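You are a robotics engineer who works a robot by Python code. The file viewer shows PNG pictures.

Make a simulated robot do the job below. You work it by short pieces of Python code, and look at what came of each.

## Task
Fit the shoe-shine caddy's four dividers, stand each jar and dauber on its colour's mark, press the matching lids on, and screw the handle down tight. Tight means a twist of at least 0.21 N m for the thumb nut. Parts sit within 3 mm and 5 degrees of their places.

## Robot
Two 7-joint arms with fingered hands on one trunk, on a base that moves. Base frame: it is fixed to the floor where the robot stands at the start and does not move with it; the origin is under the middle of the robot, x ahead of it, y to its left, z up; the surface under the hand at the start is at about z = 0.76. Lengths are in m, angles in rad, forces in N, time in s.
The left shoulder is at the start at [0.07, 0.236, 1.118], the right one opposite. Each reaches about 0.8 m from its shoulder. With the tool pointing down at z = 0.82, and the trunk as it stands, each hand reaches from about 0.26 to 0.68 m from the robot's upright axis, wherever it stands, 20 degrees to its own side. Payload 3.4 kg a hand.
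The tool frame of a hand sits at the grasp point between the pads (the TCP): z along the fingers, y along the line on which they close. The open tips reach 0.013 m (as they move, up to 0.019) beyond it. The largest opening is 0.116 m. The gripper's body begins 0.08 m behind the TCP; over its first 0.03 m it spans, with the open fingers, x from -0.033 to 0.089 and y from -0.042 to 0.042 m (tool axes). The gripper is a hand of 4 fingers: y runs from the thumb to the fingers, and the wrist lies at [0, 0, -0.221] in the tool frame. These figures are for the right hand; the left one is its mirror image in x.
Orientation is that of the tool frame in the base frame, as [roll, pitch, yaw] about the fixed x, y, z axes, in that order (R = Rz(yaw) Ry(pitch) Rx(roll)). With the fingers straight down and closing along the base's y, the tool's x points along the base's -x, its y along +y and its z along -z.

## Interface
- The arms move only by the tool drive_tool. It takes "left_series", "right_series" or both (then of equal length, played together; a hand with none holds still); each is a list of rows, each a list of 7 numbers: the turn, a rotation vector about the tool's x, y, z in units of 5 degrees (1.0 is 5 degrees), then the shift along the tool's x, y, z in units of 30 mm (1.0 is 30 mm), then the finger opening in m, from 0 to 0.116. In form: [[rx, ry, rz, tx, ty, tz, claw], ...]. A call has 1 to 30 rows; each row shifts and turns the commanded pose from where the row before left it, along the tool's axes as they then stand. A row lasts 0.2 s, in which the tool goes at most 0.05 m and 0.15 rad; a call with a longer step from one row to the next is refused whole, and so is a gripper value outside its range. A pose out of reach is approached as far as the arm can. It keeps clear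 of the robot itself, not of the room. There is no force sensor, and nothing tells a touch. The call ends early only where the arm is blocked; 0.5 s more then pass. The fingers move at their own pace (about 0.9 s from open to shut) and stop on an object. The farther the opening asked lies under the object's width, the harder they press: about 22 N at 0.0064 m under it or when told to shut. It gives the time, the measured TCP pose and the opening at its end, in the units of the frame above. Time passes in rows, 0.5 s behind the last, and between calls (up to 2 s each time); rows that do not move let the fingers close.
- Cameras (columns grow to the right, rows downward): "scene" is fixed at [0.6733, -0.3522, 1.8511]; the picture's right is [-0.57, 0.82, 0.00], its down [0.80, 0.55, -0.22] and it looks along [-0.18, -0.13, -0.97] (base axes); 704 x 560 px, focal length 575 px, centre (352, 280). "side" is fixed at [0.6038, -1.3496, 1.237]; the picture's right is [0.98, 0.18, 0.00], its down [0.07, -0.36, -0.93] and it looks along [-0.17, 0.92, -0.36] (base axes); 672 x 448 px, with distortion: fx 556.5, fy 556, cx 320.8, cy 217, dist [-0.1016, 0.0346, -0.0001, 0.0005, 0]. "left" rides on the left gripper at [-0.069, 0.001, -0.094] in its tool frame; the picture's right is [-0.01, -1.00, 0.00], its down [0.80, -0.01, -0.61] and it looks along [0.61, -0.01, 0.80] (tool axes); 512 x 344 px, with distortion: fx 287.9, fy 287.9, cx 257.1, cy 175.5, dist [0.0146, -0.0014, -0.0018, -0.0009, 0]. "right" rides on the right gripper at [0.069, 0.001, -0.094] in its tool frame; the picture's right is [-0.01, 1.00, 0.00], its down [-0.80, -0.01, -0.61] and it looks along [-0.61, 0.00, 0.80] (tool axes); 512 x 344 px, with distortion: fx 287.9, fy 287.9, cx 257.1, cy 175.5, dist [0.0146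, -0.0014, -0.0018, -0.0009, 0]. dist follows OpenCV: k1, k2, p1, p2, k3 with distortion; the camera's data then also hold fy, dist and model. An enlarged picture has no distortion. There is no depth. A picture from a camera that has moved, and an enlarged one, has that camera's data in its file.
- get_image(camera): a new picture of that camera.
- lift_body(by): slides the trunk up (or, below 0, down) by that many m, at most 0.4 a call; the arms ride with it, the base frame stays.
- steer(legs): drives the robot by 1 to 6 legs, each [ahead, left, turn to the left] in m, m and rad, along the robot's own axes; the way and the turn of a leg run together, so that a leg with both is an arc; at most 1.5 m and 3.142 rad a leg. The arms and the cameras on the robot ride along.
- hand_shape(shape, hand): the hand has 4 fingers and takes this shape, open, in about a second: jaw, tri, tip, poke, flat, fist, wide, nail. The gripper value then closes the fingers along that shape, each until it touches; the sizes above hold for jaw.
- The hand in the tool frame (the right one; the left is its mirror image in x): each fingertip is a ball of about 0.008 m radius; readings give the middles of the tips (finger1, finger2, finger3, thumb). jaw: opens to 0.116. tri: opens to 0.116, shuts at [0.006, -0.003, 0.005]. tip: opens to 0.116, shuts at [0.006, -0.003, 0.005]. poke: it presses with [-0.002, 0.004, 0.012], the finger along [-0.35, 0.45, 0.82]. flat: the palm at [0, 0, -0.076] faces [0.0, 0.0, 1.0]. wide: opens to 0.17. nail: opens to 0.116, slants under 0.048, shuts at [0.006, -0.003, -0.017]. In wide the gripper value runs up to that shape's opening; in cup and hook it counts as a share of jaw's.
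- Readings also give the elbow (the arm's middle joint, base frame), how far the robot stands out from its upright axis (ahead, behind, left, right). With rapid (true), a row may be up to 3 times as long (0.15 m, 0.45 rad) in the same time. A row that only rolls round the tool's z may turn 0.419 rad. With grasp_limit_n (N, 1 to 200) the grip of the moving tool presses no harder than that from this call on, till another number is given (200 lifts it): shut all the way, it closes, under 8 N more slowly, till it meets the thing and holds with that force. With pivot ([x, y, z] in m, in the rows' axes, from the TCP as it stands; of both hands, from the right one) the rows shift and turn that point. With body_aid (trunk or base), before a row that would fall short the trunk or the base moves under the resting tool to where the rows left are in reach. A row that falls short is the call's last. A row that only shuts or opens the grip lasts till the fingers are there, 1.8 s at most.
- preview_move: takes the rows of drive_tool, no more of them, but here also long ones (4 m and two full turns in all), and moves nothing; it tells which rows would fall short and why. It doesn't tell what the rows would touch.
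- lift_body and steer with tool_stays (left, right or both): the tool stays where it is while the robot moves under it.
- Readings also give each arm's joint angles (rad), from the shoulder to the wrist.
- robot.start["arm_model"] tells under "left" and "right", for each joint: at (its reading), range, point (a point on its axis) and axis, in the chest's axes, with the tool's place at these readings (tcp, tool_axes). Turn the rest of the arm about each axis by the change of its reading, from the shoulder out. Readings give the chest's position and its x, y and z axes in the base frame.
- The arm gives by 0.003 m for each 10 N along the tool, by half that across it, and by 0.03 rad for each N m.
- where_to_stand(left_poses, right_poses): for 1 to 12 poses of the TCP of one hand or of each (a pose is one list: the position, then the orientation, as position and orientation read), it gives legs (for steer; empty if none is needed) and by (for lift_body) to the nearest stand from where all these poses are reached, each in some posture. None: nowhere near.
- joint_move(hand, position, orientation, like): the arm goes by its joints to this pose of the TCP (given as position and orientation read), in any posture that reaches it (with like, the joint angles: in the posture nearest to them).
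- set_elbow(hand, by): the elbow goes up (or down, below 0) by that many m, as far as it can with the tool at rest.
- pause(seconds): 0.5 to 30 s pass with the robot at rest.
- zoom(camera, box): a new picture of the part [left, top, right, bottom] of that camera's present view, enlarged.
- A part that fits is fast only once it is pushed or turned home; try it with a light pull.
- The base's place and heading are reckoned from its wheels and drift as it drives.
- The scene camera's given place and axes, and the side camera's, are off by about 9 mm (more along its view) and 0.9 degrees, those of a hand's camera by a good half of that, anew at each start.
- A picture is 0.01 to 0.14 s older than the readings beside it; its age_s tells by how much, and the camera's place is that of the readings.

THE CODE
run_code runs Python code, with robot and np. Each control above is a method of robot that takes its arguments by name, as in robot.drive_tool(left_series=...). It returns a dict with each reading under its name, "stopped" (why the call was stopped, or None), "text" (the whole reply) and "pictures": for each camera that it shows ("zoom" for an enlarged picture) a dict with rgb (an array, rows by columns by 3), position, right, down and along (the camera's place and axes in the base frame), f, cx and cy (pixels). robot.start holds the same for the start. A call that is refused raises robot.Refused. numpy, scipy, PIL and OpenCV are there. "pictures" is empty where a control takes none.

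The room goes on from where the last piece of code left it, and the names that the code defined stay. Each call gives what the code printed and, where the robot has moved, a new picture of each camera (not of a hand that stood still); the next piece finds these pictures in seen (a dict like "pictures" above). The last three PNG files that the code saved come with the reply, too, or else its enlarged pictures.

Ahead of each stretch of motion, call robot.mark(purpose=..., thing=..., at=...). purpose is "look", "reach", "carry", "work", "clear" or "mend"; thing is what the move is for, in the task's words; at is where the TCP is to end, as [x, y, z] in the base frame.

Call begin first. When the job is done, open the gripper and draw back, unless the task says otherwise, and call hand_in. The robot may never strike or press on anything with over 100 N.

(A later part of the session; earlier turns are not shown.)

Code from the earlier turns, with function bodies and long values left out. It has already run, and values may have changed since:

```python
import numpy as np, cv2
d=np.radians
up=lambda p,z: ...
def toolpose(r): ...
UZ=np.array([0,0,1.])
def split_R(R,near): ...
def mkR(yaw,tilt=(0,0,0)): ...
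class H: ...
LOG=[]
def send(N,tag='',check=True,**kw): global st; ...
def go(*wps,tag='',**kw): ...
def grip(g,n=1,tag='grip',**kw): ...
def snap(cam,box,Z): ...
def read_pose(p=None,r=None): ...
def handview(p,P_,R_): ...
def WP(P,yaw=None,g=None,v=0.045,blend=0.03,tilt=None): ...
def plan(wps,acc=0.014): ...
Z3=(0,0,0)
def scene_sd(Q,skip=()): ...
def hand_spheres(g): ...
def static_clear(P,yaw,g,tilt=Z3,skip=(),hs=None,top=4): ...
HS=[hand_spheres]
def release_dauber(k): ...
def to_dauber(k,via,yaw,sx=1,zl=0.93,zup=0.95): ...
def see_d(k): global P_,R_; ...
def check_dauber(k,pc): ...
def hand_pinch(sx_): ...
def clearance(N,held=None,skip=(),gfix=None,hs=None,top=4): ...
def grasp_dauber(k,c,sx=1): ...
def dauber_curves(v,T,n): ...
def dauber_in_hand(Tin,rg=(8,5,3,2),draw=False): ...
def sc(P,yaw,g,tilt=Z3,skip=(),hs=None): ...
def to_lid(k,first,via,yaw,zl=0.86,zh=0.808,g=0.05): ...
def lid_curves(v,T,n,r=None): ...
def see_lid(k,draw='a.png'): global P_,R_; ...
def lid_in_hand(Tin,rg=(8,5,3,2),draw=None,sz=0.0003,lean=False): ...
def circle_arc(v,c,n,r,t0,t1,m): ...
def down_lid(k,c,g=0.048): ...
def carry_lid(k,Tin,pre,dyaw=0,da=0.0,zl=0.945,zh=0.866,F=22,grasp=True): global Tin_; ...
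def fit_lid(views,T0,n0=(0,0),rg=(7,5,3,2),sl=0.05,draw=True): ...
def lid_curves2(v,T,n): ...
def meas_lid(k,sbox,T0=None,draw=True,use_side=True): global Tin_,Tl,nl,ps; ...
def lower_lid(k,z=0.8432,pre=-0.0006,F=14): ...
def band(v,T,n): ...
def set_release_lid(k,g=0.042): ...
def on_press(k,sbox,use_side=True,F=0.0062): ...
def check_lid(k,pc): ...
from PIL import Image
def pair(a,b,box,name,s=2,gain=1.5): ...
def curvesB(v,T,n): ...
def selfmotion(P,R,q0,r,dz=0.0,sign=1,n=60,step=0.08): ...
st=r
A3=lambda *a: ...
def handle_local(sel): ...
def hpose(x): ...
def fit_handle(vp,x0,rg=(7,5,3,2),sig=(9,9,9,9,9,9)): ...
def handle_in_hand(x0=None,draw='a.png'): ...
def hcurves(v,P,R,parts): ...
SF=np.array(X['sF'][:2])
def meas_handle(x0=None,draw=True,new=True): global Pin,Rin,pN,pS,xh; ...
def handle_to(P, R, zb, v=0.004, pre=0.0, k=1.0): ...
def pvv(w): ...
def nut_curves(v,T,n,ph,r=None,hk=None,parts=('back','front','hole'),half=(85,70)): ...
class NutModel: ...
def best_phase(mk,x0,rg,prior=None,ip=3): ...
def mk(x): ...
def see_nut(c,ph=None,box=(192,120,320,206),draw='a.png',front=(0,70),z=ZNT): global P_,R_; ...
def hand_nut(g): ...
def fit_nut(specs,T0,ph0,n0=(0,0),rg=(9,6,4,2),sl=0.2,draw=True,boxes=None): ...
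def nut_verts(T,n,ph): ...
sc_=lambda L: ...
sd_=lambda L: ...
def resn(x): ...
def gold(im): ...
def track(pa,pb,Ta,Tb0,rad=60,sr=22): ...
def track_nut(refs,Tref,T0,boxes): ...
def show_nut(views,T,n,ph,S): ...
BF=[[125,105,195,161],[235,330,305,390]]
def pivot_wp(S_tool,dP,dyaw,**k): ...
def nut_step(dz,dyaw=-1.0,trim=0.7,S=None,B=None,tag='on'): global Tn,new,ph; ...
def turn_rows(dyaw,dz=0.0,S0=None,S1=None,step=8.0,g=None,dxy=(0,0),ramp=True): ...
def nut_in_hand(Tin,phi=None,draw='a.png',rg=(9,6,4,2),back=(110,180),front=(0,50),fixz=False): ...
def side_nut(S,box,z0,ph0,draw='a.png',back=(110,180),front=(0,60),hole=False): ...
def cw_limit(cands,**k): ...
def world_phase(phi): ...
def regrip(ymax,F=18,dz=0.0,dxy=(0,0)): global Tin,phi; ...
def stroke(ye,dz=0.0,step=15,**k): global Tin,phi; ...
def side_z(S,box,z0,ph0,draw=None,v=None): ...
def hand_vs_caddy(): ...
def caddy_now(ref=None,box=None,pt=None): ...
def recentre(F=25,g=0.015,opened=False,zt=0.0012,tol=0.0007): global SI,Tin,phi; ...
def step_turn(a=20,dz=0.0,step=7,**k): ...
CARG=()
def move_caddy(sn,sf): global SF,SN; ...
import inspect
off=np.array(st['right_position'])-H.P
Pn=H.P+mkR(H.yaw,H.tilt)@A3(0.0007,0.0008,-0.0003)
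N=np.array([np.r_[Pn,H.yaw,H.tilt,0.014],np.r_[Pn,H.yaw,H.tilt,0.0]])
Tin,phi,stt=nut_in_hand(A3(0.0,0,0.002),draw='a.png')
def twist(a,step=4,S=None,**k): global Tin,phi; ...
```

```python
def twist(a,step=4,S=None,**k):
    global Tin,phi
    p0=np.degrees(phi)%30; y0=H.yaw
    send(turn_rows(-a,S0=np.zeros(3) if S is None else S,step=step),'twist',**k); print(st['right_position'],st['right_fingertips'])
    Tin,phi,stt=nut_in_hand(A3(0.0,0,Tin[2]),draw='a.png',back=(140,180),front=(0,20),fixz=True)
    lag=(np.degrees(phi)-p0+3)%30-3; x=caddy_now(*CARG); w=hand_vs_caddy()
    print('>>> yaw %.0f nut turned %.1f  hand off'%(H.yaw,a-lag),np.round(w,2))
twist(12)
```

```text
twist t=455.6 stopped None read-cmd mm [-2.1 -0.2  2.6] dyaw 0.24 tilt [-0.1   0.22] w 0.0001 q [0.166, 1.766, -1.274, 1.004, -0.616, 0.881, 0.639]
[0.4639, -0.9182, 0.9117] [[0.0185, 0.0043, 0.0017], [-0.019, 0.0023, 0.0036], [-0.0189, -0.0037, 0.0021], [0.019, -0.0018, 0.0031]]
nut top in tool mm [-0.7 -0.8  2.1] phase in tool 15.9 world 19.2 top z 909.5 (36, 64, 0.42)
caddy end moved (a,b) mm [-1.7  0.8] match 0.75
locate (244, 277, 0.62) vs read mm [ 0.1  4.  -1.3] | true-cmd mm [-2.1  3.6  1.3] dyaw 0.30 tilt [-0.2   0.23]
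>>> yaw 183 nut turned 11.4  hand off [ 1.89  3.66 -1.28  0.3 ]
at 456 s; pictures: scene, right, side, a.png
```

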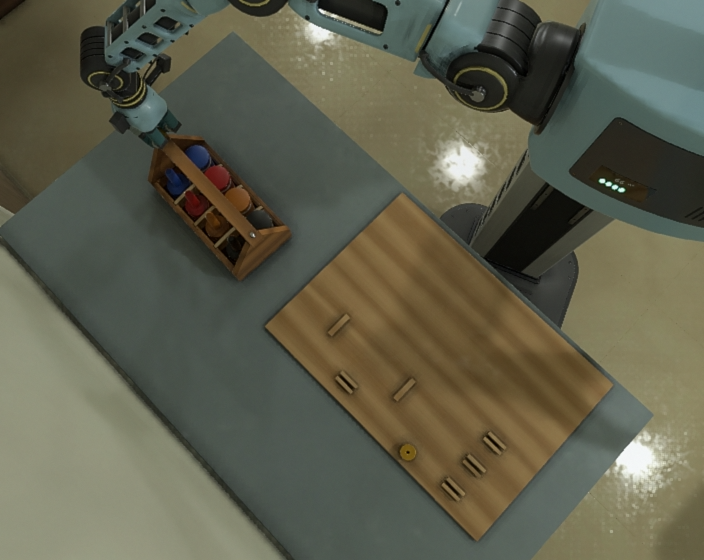

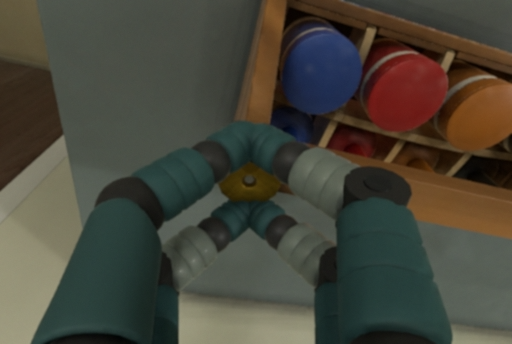

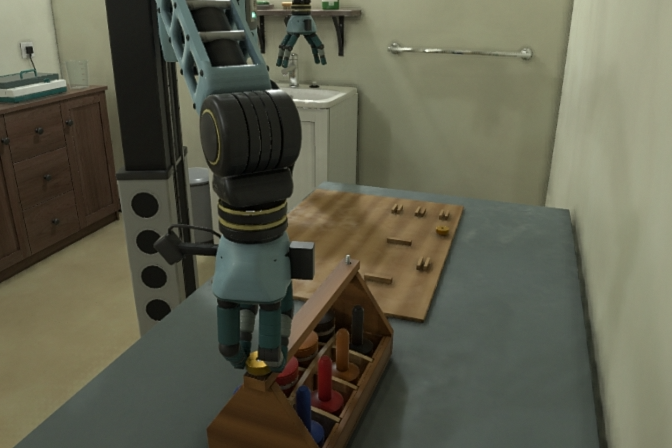

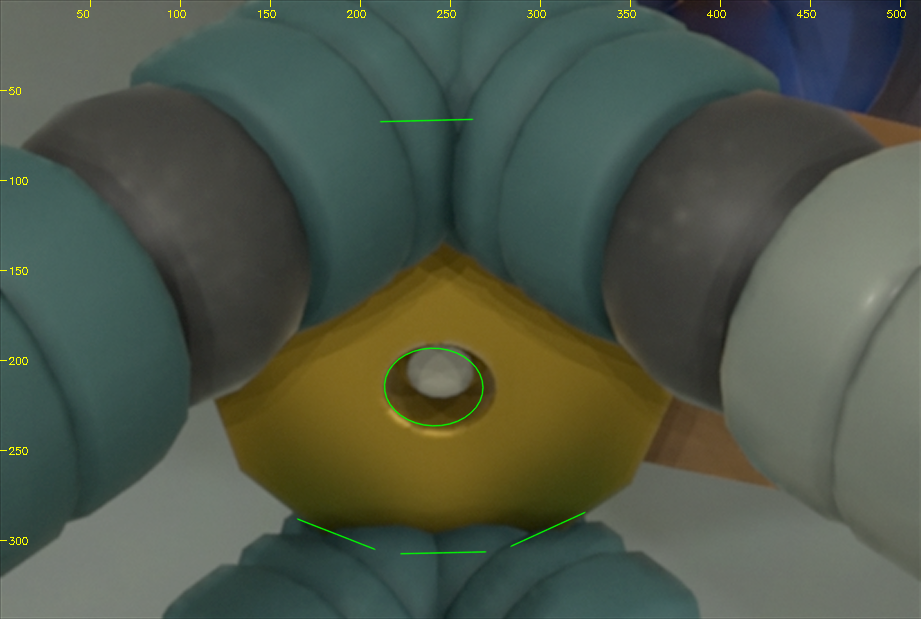

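```python
v=snap('side',[235,335,285,385],6); Image.fromarray(v['rgb']).resize((900,900),Image.BICUBIC).save('b.png')
p=snap('right',[208,150,296,210],6); P0,R0=read_pose(p); vv=handview(p,P0,R0)
T=P0+R0@A3(-0.0007,-0.0008,0.0021)
Image.fromarray((255*(vv['rgb']/255.)**(1/1.5)).astype(np.uint8)).resize((vv['rgb'].shape[1]*2,vv['rgb'].shape[0]*2),Image.BICUBIC).save('a.png'); print(vv['rgb'].shape)
```

```text
(361, 529, 3)
at 456 s; pictures: b.png, a.png
```

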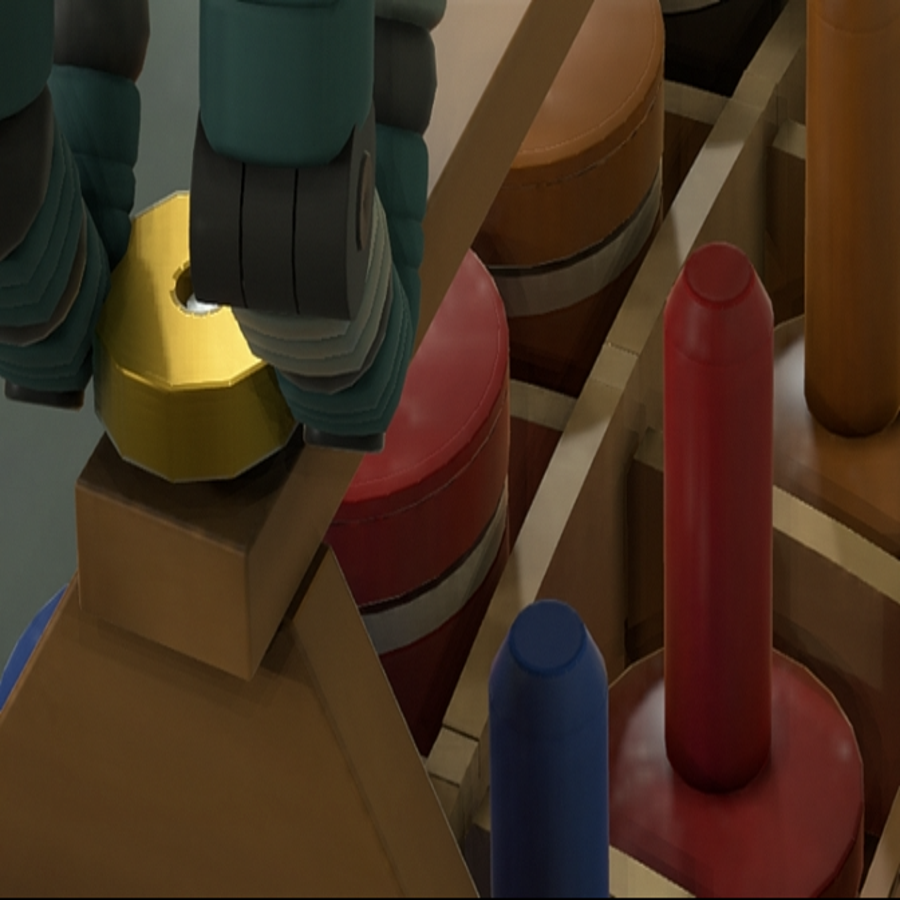

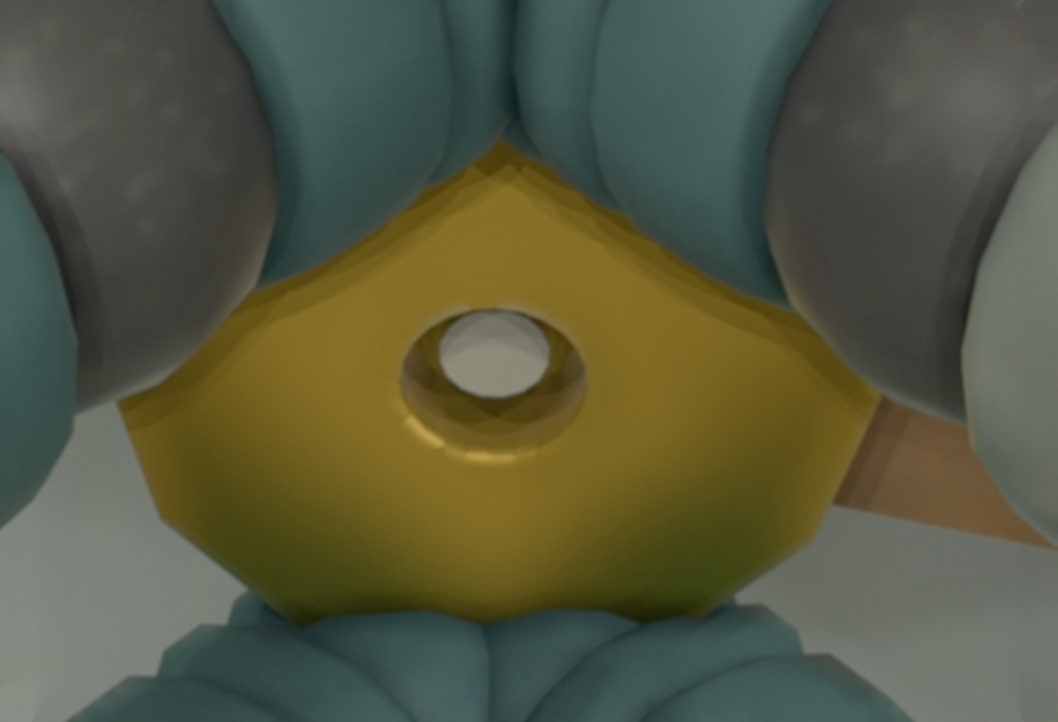

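```python
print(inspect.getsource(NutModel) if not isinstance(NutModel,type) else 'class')
Tin2,phi2,stt=nut_in_hand(A3(0.0,0,0.0021),phi=None,draw='a.png',back=(98,140),front=(0,0),fixz=True,rg=(7,5,3,2))
x,stt,v=side_nut(SF,BF[1],0.9106,d(0),draw='b.png',back=(180,180),front=(0,50))
```

```text
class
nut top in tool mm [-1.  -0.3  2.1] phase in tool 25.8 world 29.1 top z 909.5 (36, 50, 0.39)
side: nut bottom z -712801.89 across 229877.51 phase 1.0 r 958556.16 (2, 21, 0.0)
at 456 s; pictures: a.png, b.png
```

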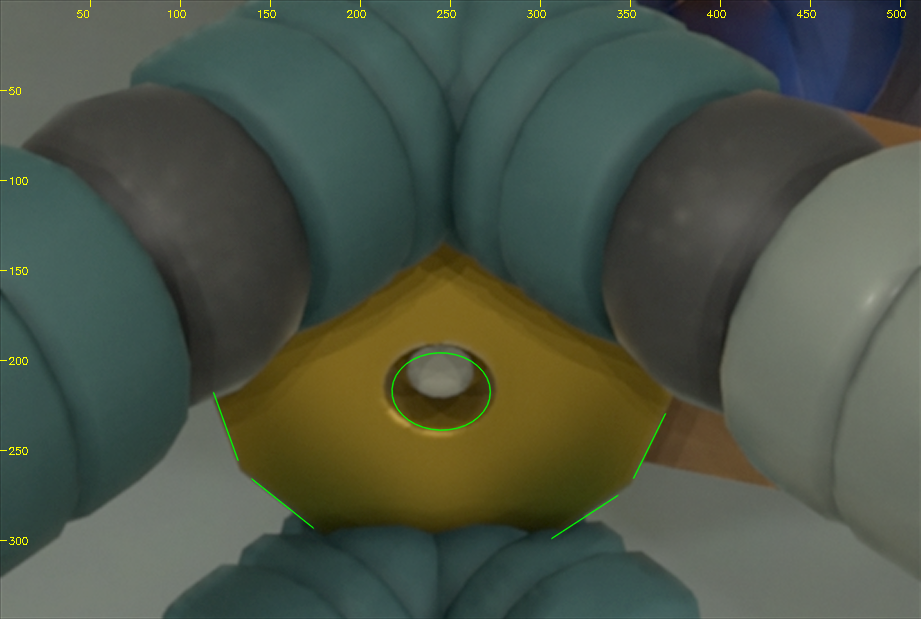

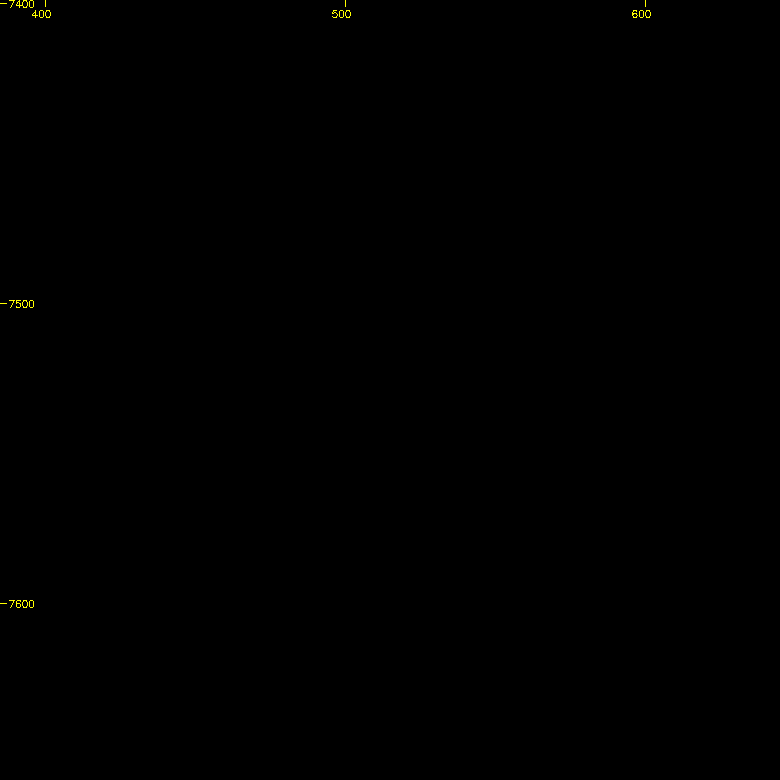

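```python
Tin,phi=Tin2,phi2
def twist(a,step=4,S=None,**k):
    global Tin,phi
    p0=world_phase(phi)
    send(turn_rows(-a,S0=np.zeros(3) if S is None else S,step=step),'twist',**k); print(st['right_position'],st['right_fingertips'])
    Tin,phi,stt=nut_in_hand(A3(0.0,0,Tin[2]),phi=None,draw='a.png',back=(98,140),front=(0,0),fixz=True,rg=(7,5,3,2))
    turned=(p0-world_phase(phi)+4)%30-4; x=caddy_now(*CARG); w=hand_vs_caddy()
    print('>>> yaw %.0f nut turned %.1f  hand off'%(H.yaw,turned),np.round(w,2))
twist(10,grasp_limit_n=200)
```

```text
twist t=457.1 stopped None read-cmd mm [-1.6  0.9  2.2] dyaw 0.15 tilt [-0.33 -0.08] w 0.0001 q [0.143, 1.775, -1.264, 1.018, -0.602, 0.867, 0.813]
[0.4644, -0.9171, 0.9113] [[0.0189, 0.0029, 0.002], [-0.0188, 0.0026, 0.004], [-0.0191, -0.0031, 0.0034], [0.0198, -0.0034, 0.004]]
nut top in tool mm [-0.2 -0.8  2.1] phase in tool 5.9 world 29.1 top z 909.9 (50, 64, 0.57)
caddy end moved (a,b) mm [-1.5  1.9] match 0.72
locate (221, 245, 0.67) vs read mm [-1.1  3.2 -0.9] | true-cmd mm [-2.4  3.7  1.9] dyaw 0.20 tilt [-0.35  0.01]
>>> yaw 173 nut turned -0.1  hand off [ 2.86  3.4  -1.97  0.2 ]
at 457 s; pictures: scene, right, side, a.png
```

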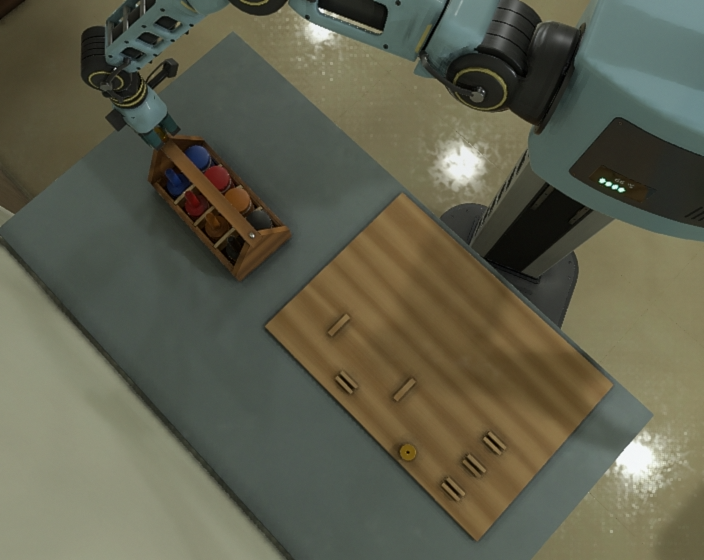

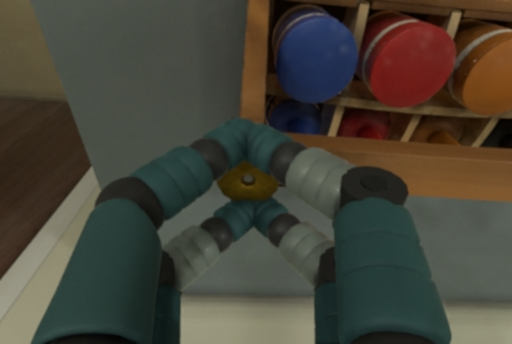

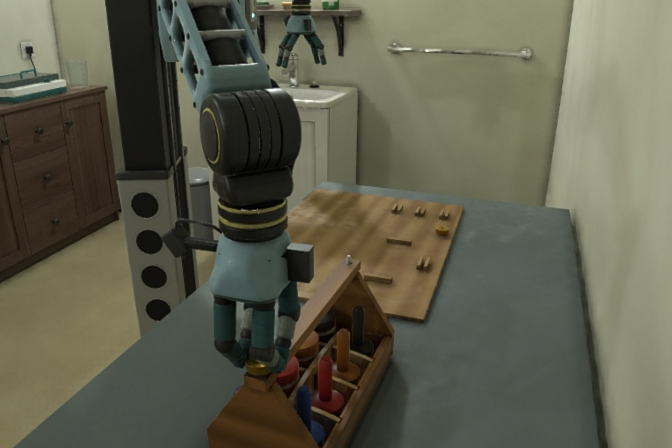

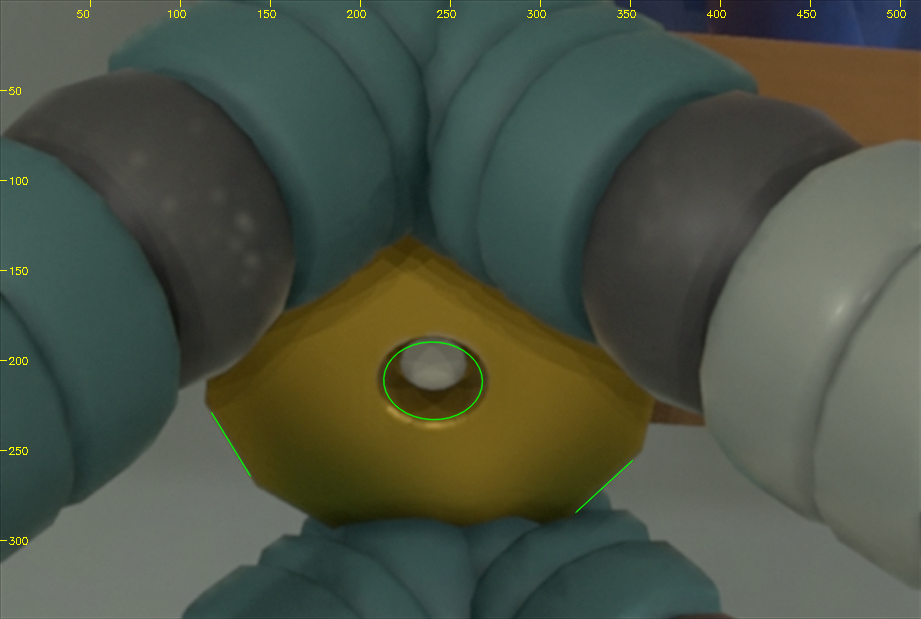

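```python
o0=st['right_orientation']; q0=st['right_joint angles']
grip(0.034,tag='open')
print(o0,st['right_orientation'],q0,st['right_joint angles'],st['right_position'])
Tin,phi,stt=nut_in_hand(A3(0.0,0,0.002),draw='a.png')
x=caddy_now(*CARG); print(np.round(hand_vs_caddy(),2))
for tag,P,y,r in LOG[-32:]:
    Pr,Rr=toolpose(r); yy,t=split_R(Rr,y); print('%-10s t=%.1f yaw %.0f dyaw %.2f'%(tag,r['time'],y,yy-y),np.round((Pr-P)*1000,1),r['right_gripper_width'])
```

```text
open t=458.4 stopped None read-cmd mm [-1.5  1.   2.6] dyaw 0.09 tilt [-0.32  0.04] w 0.0348 q [0.143, 1.775, -1.262, 1.018, -0.604, 0.867, 0.817]
[-3.136, 0.002, 3.022] [-3.136, 0.0, 3.021] [0.143, 1.775, -1.264, 1.018, -0.602, 0.867, 0.813] [0.143, 1.775, -1.262, 1.018, -0.604, 0.867, 0.817] [0.4645, -0.917, 0.9117]
nut top in tool mm [ 0.  -0.9  2.3] phase in tool 6.3 world 29.3 top z 910.5 (77, 92, 0.15)
caddy end moved (a,b) mm [-1.4  2.3] match 0.71
locate (207, 236, 0.78) vs read mm [-0.7  3.  -1.4] | true-cmd mm [-2.5  3.9  2.2] dyaw 0.06 tilt [-0.4   0.05]
[ 2.95  3.55 -2.24  0.06]
wind back  t=408.8 yaw 384 dyaw 0.25 [-1.5  0.7  1.7] 0.036
pinch      t=410.0 yaw 384 dyaw -0.04 [-1.4  0.3  0.8] 0.0193
turn       t=412.8 yaw 287 dyaw -0.05 [-1.6 -1.   1.1] 0.0174
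turn       t=415.5 yaw 167 dyaw -0.15 [-3.2 -0.7  1.7] 0.0175
turn       t=417.3 yaw 122 dyaw 0.21 [-2.4  0.5  1.4] 0.018
turn       t=419.2 yaw 77 dyaw 0.06 [-1.4  1.   1.5] 0.018
turn       t=420.6 yaw 51 dyaw -0.12 [-1.4  0.2  1.1] 0.0174
open       t=422.0 yaw 51 dyaw -0.12 [-0.9  0.4  0.6] 0.0367
wind back  t=426.4 yaw 388 dyaw 0.18 [-1.3  0.6  0.7] 0.0371
pinch      t=427.8 yaw 388 dyaw 0.07 [-0.9  1.1  0.7] 0.0214
turn       t=429.8 yaw 343 dyaw -0.08 [ 0.2 -0.   1.9] 0.0177
open       t=430.9 yaw 343 dyaw 0.15 [-2.4 -0.3  1.8] 0.0338
centre     t=431.7 yaw 343 dyaw 0.15 [-1.8  1.   1.5] 0.0341
pinch      t=432.9 yaw 343 dyaw 0.15 [-3.1  1.2  2.5] 0.0202
turn       t=434.5 yaw 319 dyaw -0.14 [-1.5  1.8  2.2] 0.0188
open       t=435.6 yaw 319 dyaw -0.09 [-3.   0.1  3.5] 0.0335
centre     t=436.3 yaw 319 dyaw -0.09 [-2.2  0.7  2.9] 0.0345
pinch      t=437.5 yaw 319 dyaw -0.03 [-4.2  1.9  1.8] 0.0206
turn       t=439.1 yaw 295 dyaw 0.02 [-1.7  2.7  2.7] 0.0192
turn       t=440.6 yaw 271 dyaw 0.30 [-1.5  1.6  2.2] 0.0191
turn       t=442.0 yaw 247 dyaw 0.06 [-2.3  0.7  2. ] 0.0189
turn       t=443.4 yaw 225 dyaw 0.46 [-1.3  0.6  1.2] 0.0185
turn       t=445.0 yaw 203 dyaw 0.58 [-1.1  0.9  2.7] 0.0188
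turn       t=446.6 yaw 181 dyaw 0.00 [0.6 1.2 3.9] 0.0178
open       t=447.7 yaw 181 dyaw 0.00 [-1.1  1.3  2.7] 0.0365
centre     t=449.6 yaw 186 dyaw -0.18 [2.6 1.1 4.3] 0.0365
rise       t=450.6 yaw 186 dyaw 0.05 [-1.9  1.   3.9] 0.0372
centre     t=453.0 yaw 195 dyaw -0.13 [-0.5 -0.3  3.2] 0.0215
close      t=454.2 yaw 195 dyaw -0.24 [0.6 0.  4.4] 0.0047
twist      t=455.6 yaw 183 dyaw 0.24 [-2.1 -0.2  2.6] 0.0001
twist      t=457.1 yaw 173 dyaw 0.15 [-1.6  0.9  2.2] 0.0001
open       t=458.4 yaw 173 dyaw 0.09 [-1.5  1.   2.6] 0.0348
at 458 s; pictures: scene, right, side, a.png
```

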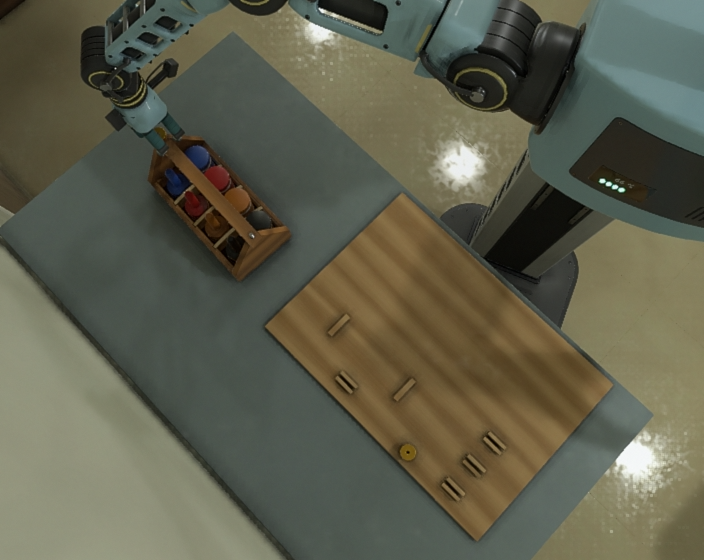

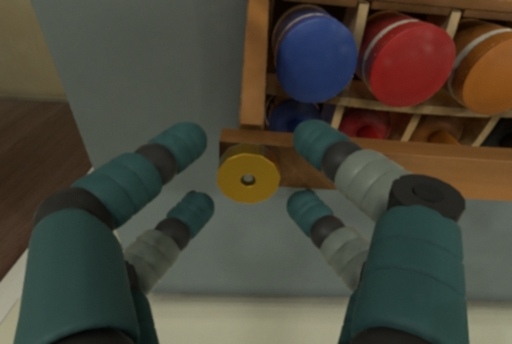

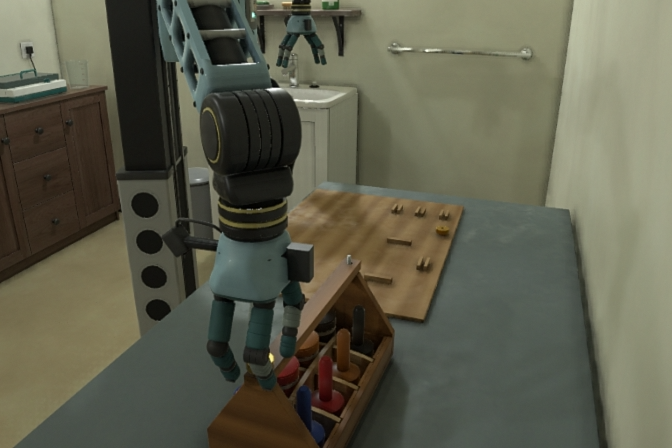

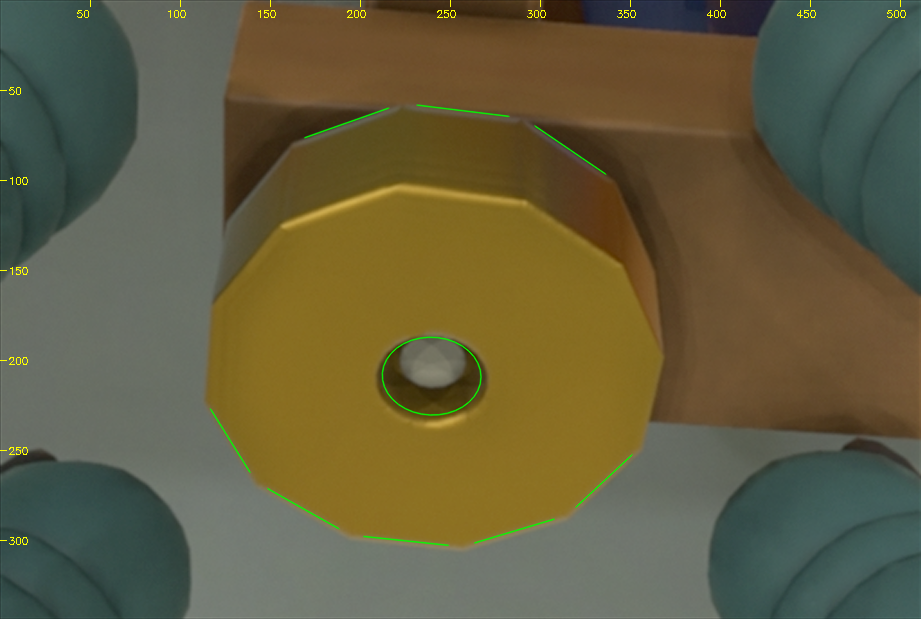

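```python
robot.mark(purpose='work',thing='far thumb nut',at=[0.4825,-0.9135,0.9122])
BXN=(188,94,316,180)
c=H.P+mkR(H.yaw,H.tilt)@A3(Tin[0],Tin[1],0); y1=194.3
Pn=c-mkR(y1,H.tilt)@A3(0.0188,0.0,0); Pn[2]=0.9096
off=np.array(st['right_position'])-H.P
N=plan([WP(Pn,yaw=y1,g=0.034,v=0.012)]); No=N.copy(); No[:,:3]+=off
print(clearance(No,skip=('nF',)))
send(N,'to pinch'); print(st['right_position'])
Tin,phi,stt=nut_in_hand(A3(0.019,0,0.002),draw='a.png')
```

```text
clearance mm: hand-handle 0.9 (z 0.912), hand-stud 11.7 (z 0.912), hand-gable 17.7 (z 0.910), hand-dB 41.1 (z 0.910)
0.0009371209912935174
to pinch t=461.0 stopped None read-cmd mm [-1.5  0.4  2.4] dyaw 0.00 tilt [0.   0.36] w 0.0349 q [0.171, 1.73, -1.192, 0.967, -0.716, 0.925, 0.511]
[0.4826, -0.9139, 0.912]
nut top in tool mm [18.8 -0.   1. ] phase in tool 15.2 world 29.5 top z 911.3 (69, 92, 0.29)
at 461 s; pictures: scene, right, side, a.png
```

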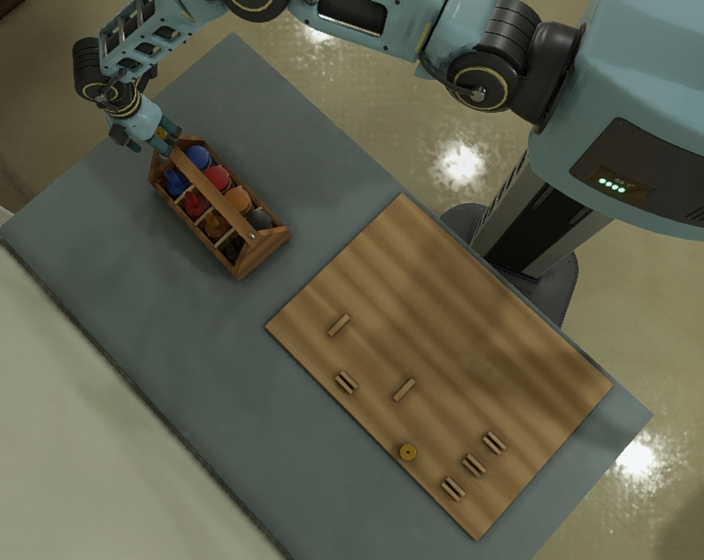

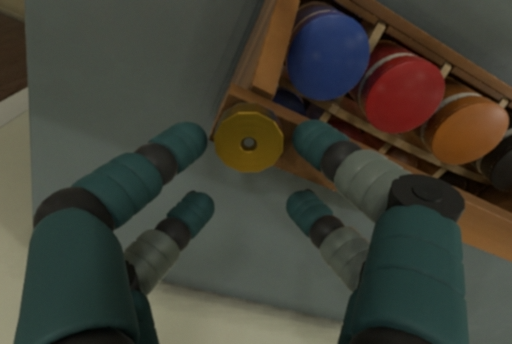

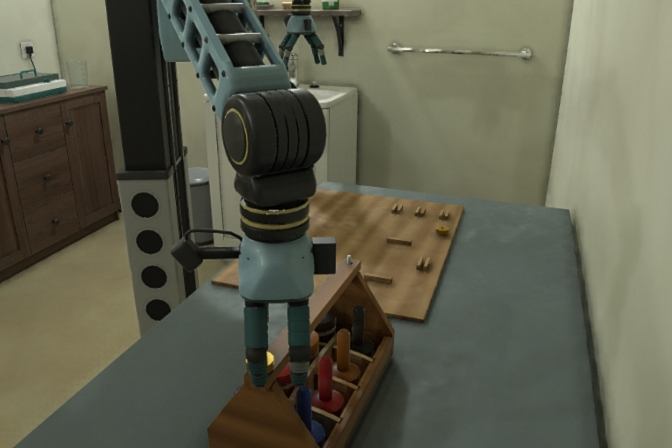

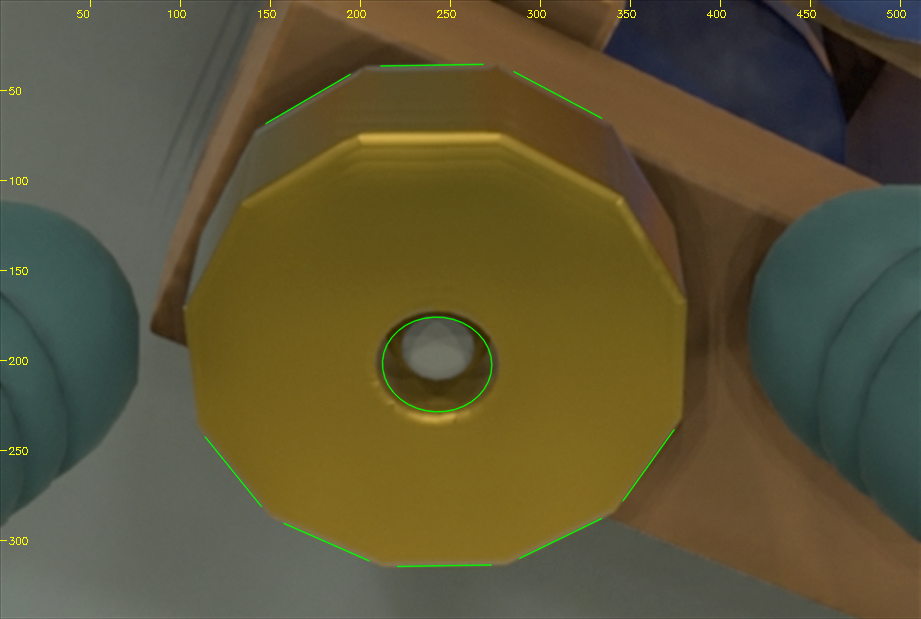

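```python
SI=A3(0.019,0,0)
grip(0.015,tag='pinch',grasp_limit_n=200); HS[0]=hand_nut
Tin,phi,stt=nut_in_hand(A3(0.019,0,0.0012),draw=None); print(np.round(hand_vs_caddy(),2))
assert abs(Tin[0]-0.019)<0.0012
a,x=step_turn(22)
```

```text
pinch t=462.4 stopped None read-cmd mm [-1.6  0.7  2. ] dyaw 0.00 tilt [0.   0.36] w 0.0198 q [0.171, 1.728, -1.194, 0.965, -0.712, 0.925, 0.508]
nut top in tool mm [18.8 -0.2  0.8] phase in tool 14.8 world 29.2 top z 911.4 (78, 92, 0.45)
locate (195, 217, 0.54) vs read mm [-1.3  2.8 -0.9] | true-cmd mm [-3.4  3.3  1.6] dyaw 0.07 tilt [0.01 0.36]
[ 2.52  4.01 -1.57  0.07]
turn t=464.0 stopped None read-cmd mm [1.  0.7 2.7] dyaw 0.39 tilt [0.05 0.11] w 0.0185 q [0.141, 1.7, -1.154, 0.901, -0.7, 0.953, 0.855]
[[0.019, 0.0167, 0.0055], [-0.0193, 0.0073, 0.0007], [-0.0192, -0.0048, 0.0013], [0.0178, -0.0177, 0.0041]] [0.4855, -0.9208, 0.9123]
nut top in tool mm [23.4 -0.4  1.7] phase in tool 6.1 world 28.8 top z 910.7 (49, 92, 0.21)
caddy end moved (a,b) mm [-1.6  2.6] match 0.61
locate (119, 139, 0.62) vs read mm [-0.7  3.  -0.9] | true-cmd mm [0.5 3.3 1.9] dyaw 0.38 tilt [0.06 0.08]
>>> yaw 172 nut turned 0.7  hand off (tool x,y,z mm, yaw) [-0.07  3.29 -1.85  0.38]
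at 464 s; pictures: scene, right, side, a.png
```

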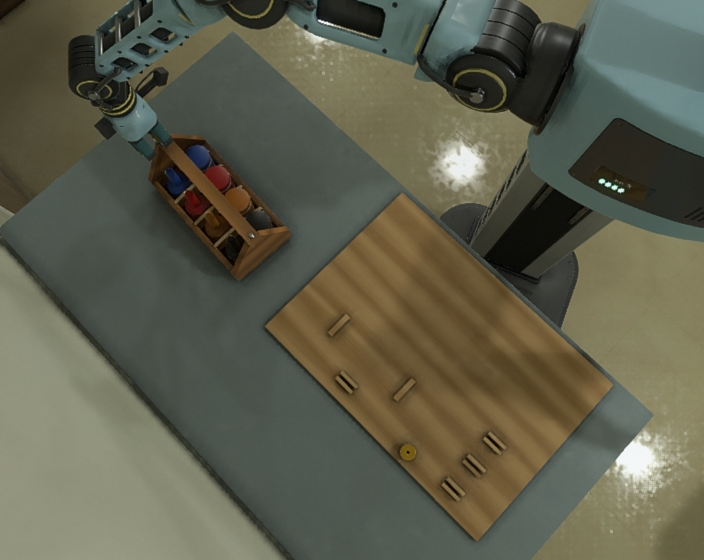

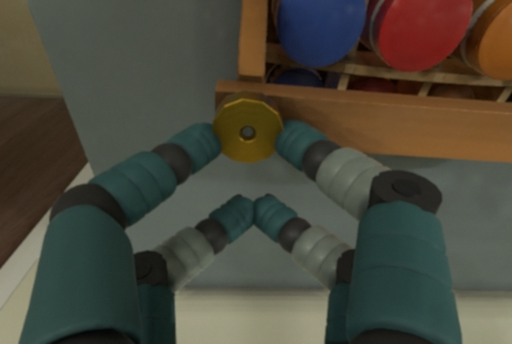

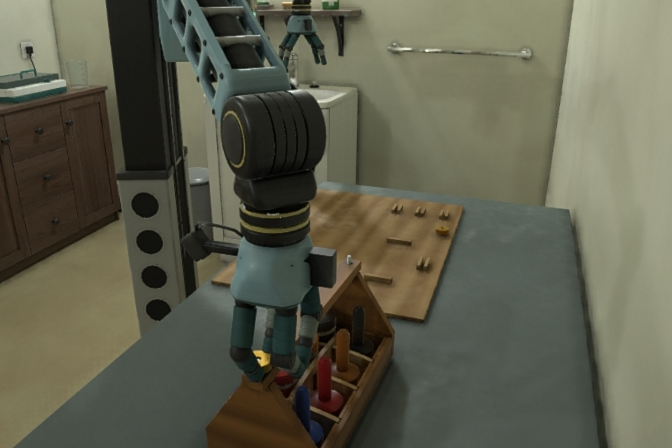

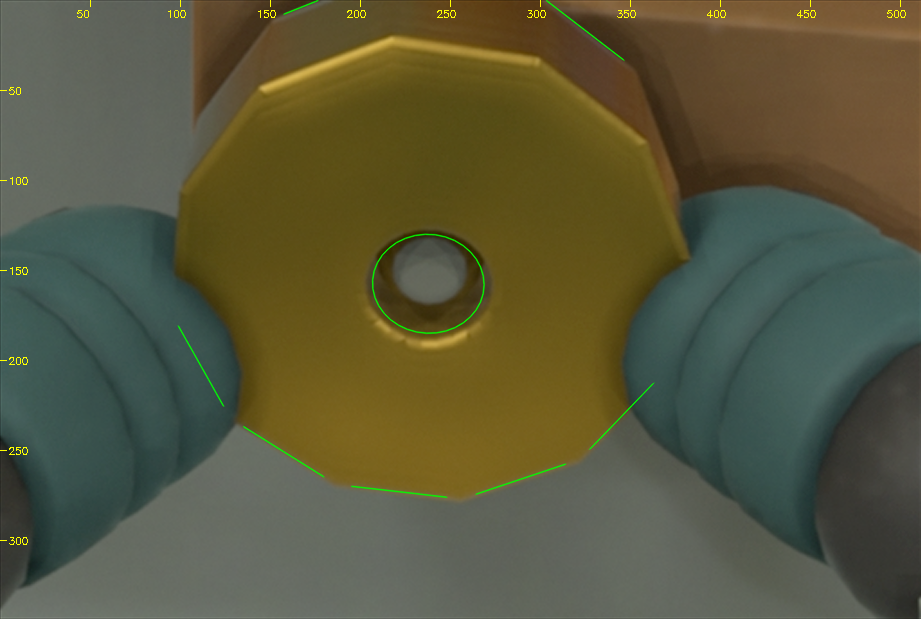

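```python
Pr,Rr=toolpose(st); nutw=Pr+Rr@Tin; print('nut world',np.round(nutw,4))
robot.mark(purpose='work',thing='far thumb nut',at=[float(nutw[0]),float(nutw[1]),0.9102])
HS[0]=hand_spheres
off=A3(-0.0012,0.0006,0.0026); Pc=up(nutw,0)-off; Pc[2]=0.9096
N0=np.array([np.r_[H.P,H.yaw,H.tilt,0.034]]*2)
g0=H.g; H.g=0.034; N1=plan([WP(Pc,yaw=170,g=0.034,v=0.012)]); H.g=g0
N=np.vstack([N0,N1]); No=N.copy(); No[:,:3]+=off
assert clearance(No,skip=('nF',))>0.0003
print(static_clear(Pc+off-UZ*0.002,170,0.03,skip=('nF',)))
send(N,'to centre'); print(st['right_position'])
BXN=(188,128,316,214)
Tin,phi,stt=nut_in_hand(A3(0.0,0,0.002),draw='a.png')
```

```text
nut world [ 0.4622 -0.9182  0.9106]
clearance mm: hand-handle -0.7 (z 0.910), hand-stud 4.8 (z 0.910), hand-gable 15.0 (z 0.910), hand-dB 42.7 (z 0.910)
Traceback (most recent call last):
  File "code192", line 8, in <module>
    assert clearance(No,skip=('nF',))>0.0003
           ^^^^^^^^^^^^^^^^^^^^^^^^^^^^^^^^^
AssertionError
at 464 s; pictures: none, as the robot has not moved
```

```python
def row_clear(N,off,skip=(),hs=None):
    best=(9,None,None)
    for q in N:
        S=(hs or hand_spheres)(q[7]); Q=q[:3]+off+S[:,:3]@mkR(q[3],q[4:7]).T
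        for k,v in scene_sd(Q,skip).items():
            m=(v-S[:,3]).min()
            if m<best[0]: best=(m,k,np.round(q[:4],4))
    print('min clearance %.1f mm'%(best[0]*1000),best[1:]); return best[0]
assert row_clear(N,off,skip=('nF',))>0.0005
print(static_clear(Pc+off-UZ*0.002,170,0.03,skip=('nF',)))
send(N,'to centre'); print(st['right_position'])
BXN=(188,128,316,214)
Tin,phi,stt=nut_in_hand(A3(0.0,0,0.002),draw='a.png')
```

```text
min clearance 1.1 mm ('handle', array([  0.4845,  -0.9215,   0.9096, 172.3   ]))
handle 1.3, stud 15.9, gable 16.7, dB 42.2
to centre t=466.2 stopped None read-cmd mm [-1.   0.2  0.7] dyaw 0.05 tilt [-0.09  0.02] w 0.0341 q [0.225, 1.77, -1.326, 1.011, -0.621, 0.88, 0.867]
[0.4624, -0.9186, 0.9103]
nut top in tool mm [-0.7 -0.   1.5] phase in tool 8.5 world 28.5 top z 910.1 (82, 92, 0.15)
at 466 s; pictures: scene, right, side, a.png
```

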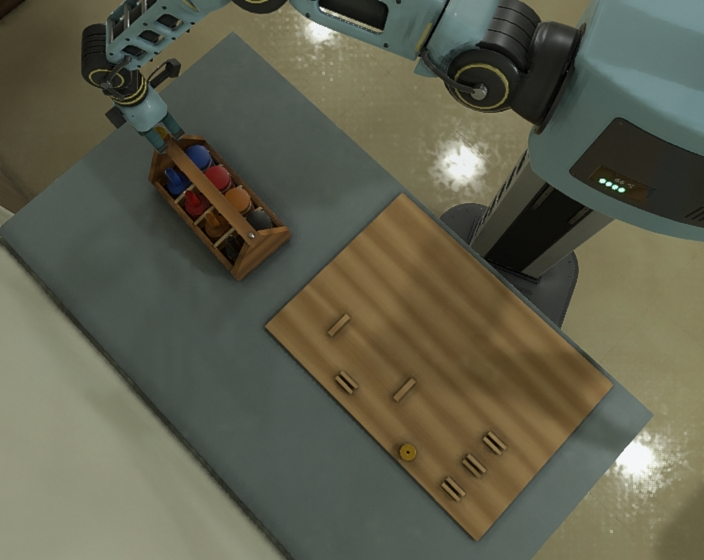

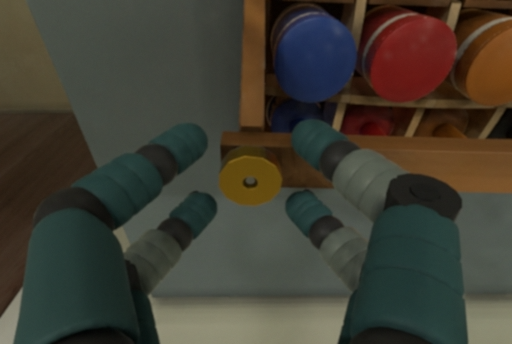

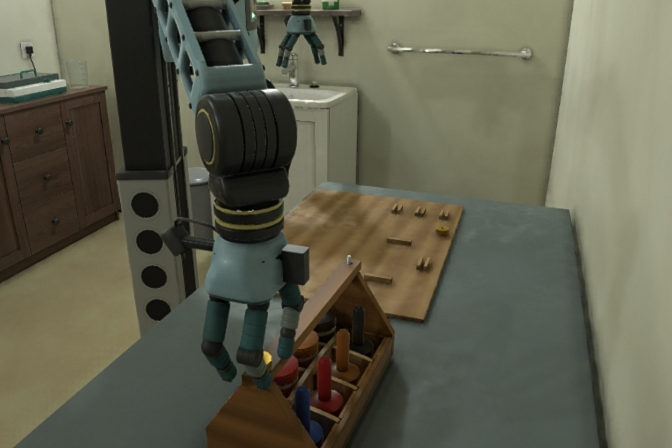

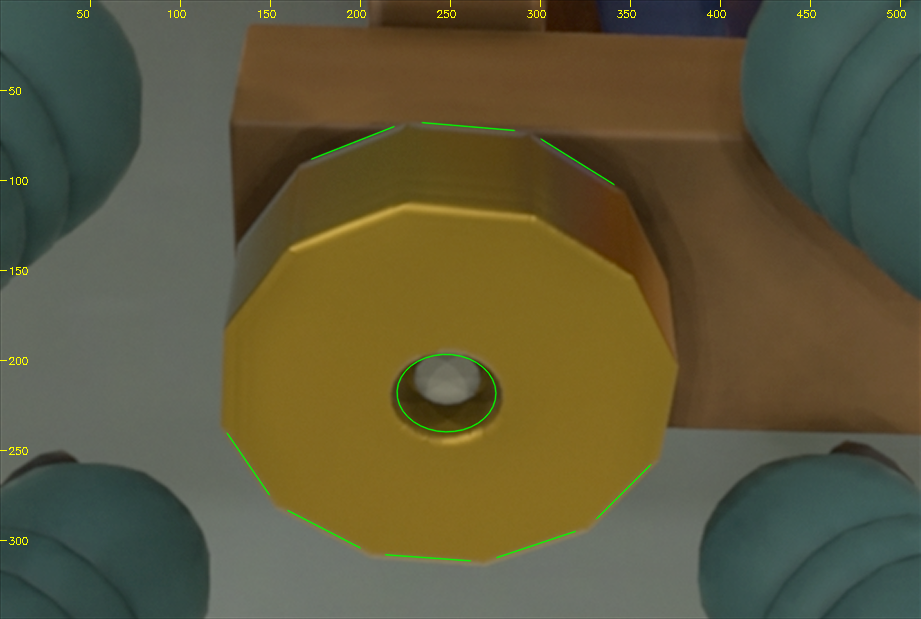

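```python
Pn=H.P+mkR(H.yaw,H.tilt)@A3(-0.0004,0,0.0009)
send(np.array([np.r_[Pn,H.yaw,H.tilt,0.016],np.r_[Pn,H.yaw,H.tilt,0.0],np.r_[Pn,H.yaw,H.tilt,0.0]]),'close',grasp_limit_n=200)
print(st['right_position'],st['right_fingertips'],st['right_orientation'])
Tin,phi,stt=nut_in_hand(A3(0.0,0,0.0008),phi=None,draw='b.png',back=(98,140),front=(0,0),fixz=True,rg=(7,5,3,2))
x=caddy_now(*CARG); print(np.round(hand_vs_caddy(),2))
assert abs(Tin[0])<0.002 and abs(Tin[1])<0.002
twist(24,step=6)
```

```text
close t=468.2 stopped None read-cmd mm [-1.1  0.7  1.5] dyaw -0.06 tilt [-0.07  0.13] w 0.0077 q [0.225, 1.768, -1.325, 1.011, -0.625, 0.881, 0.871]
[0.4627, -0.9181, 0.9102] [[0.019, 0.0002, -0.0002], [-0.0191, 0.0044, 0.0007], [-0.0193, -0.0042, 0.001], [0.0188, -0.0079, 0.0018]] [-3.14, -0.002, 2.966]
nut top in tool mm [-0.2 -0.6  0.8] phase in tool 7.9 world 27.8 top z 910.8 (52, 57, 0.9)
caddy end moved (a,b) mm [-1.6  2.6] match 0.60
locate (164, 236, 0.68) vs read mm [-0.2  2.8 -2.1] | true-cmd mm [-1.3  4.1  0.7] dyaw -0.08 tilt [-0.07  0.13]
[ 2.01  3.82 -0.75 -0.08]
twist t=469.8 stopped None read-cmd mm [-2.3  0.2  4. ] dyaw 0.39 tilt [-0.2   0.27] w 0.0003 q [0.168, 1.775, -1.286, 1.014, -0.602, 0.874, 1.274]
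[0.4615, -0.9186, 0.9127] [[0.0197, -0.0027, 0.0011], [-0.0183, 0.0086, 0.0056], [-0.0182, 0.0043, 0.0], [0.019, -0.0086, 0.0056]]
nut top in tool mm [2.7 6.2 0.8] phase in tool 25.1 world 21.5 top z 912.2 (19, 64, 0.62)
caddy end moved (a,b) mm [-1.3  2.7] match 0.58
locate (98, 150, 0.67) vs read mm [ 0.1  0.4 -1.9] | true-cmd mm [-2.5  0.8  2.4] dyaw 0.37 tilt [-0.21  0.28]
>>> yaw 146 nut turned 6.8  hand off [ 2.48 -0.76 -2.39  0.37]
at 470 s; pictures: scene, right, side, b.png, a.png
```

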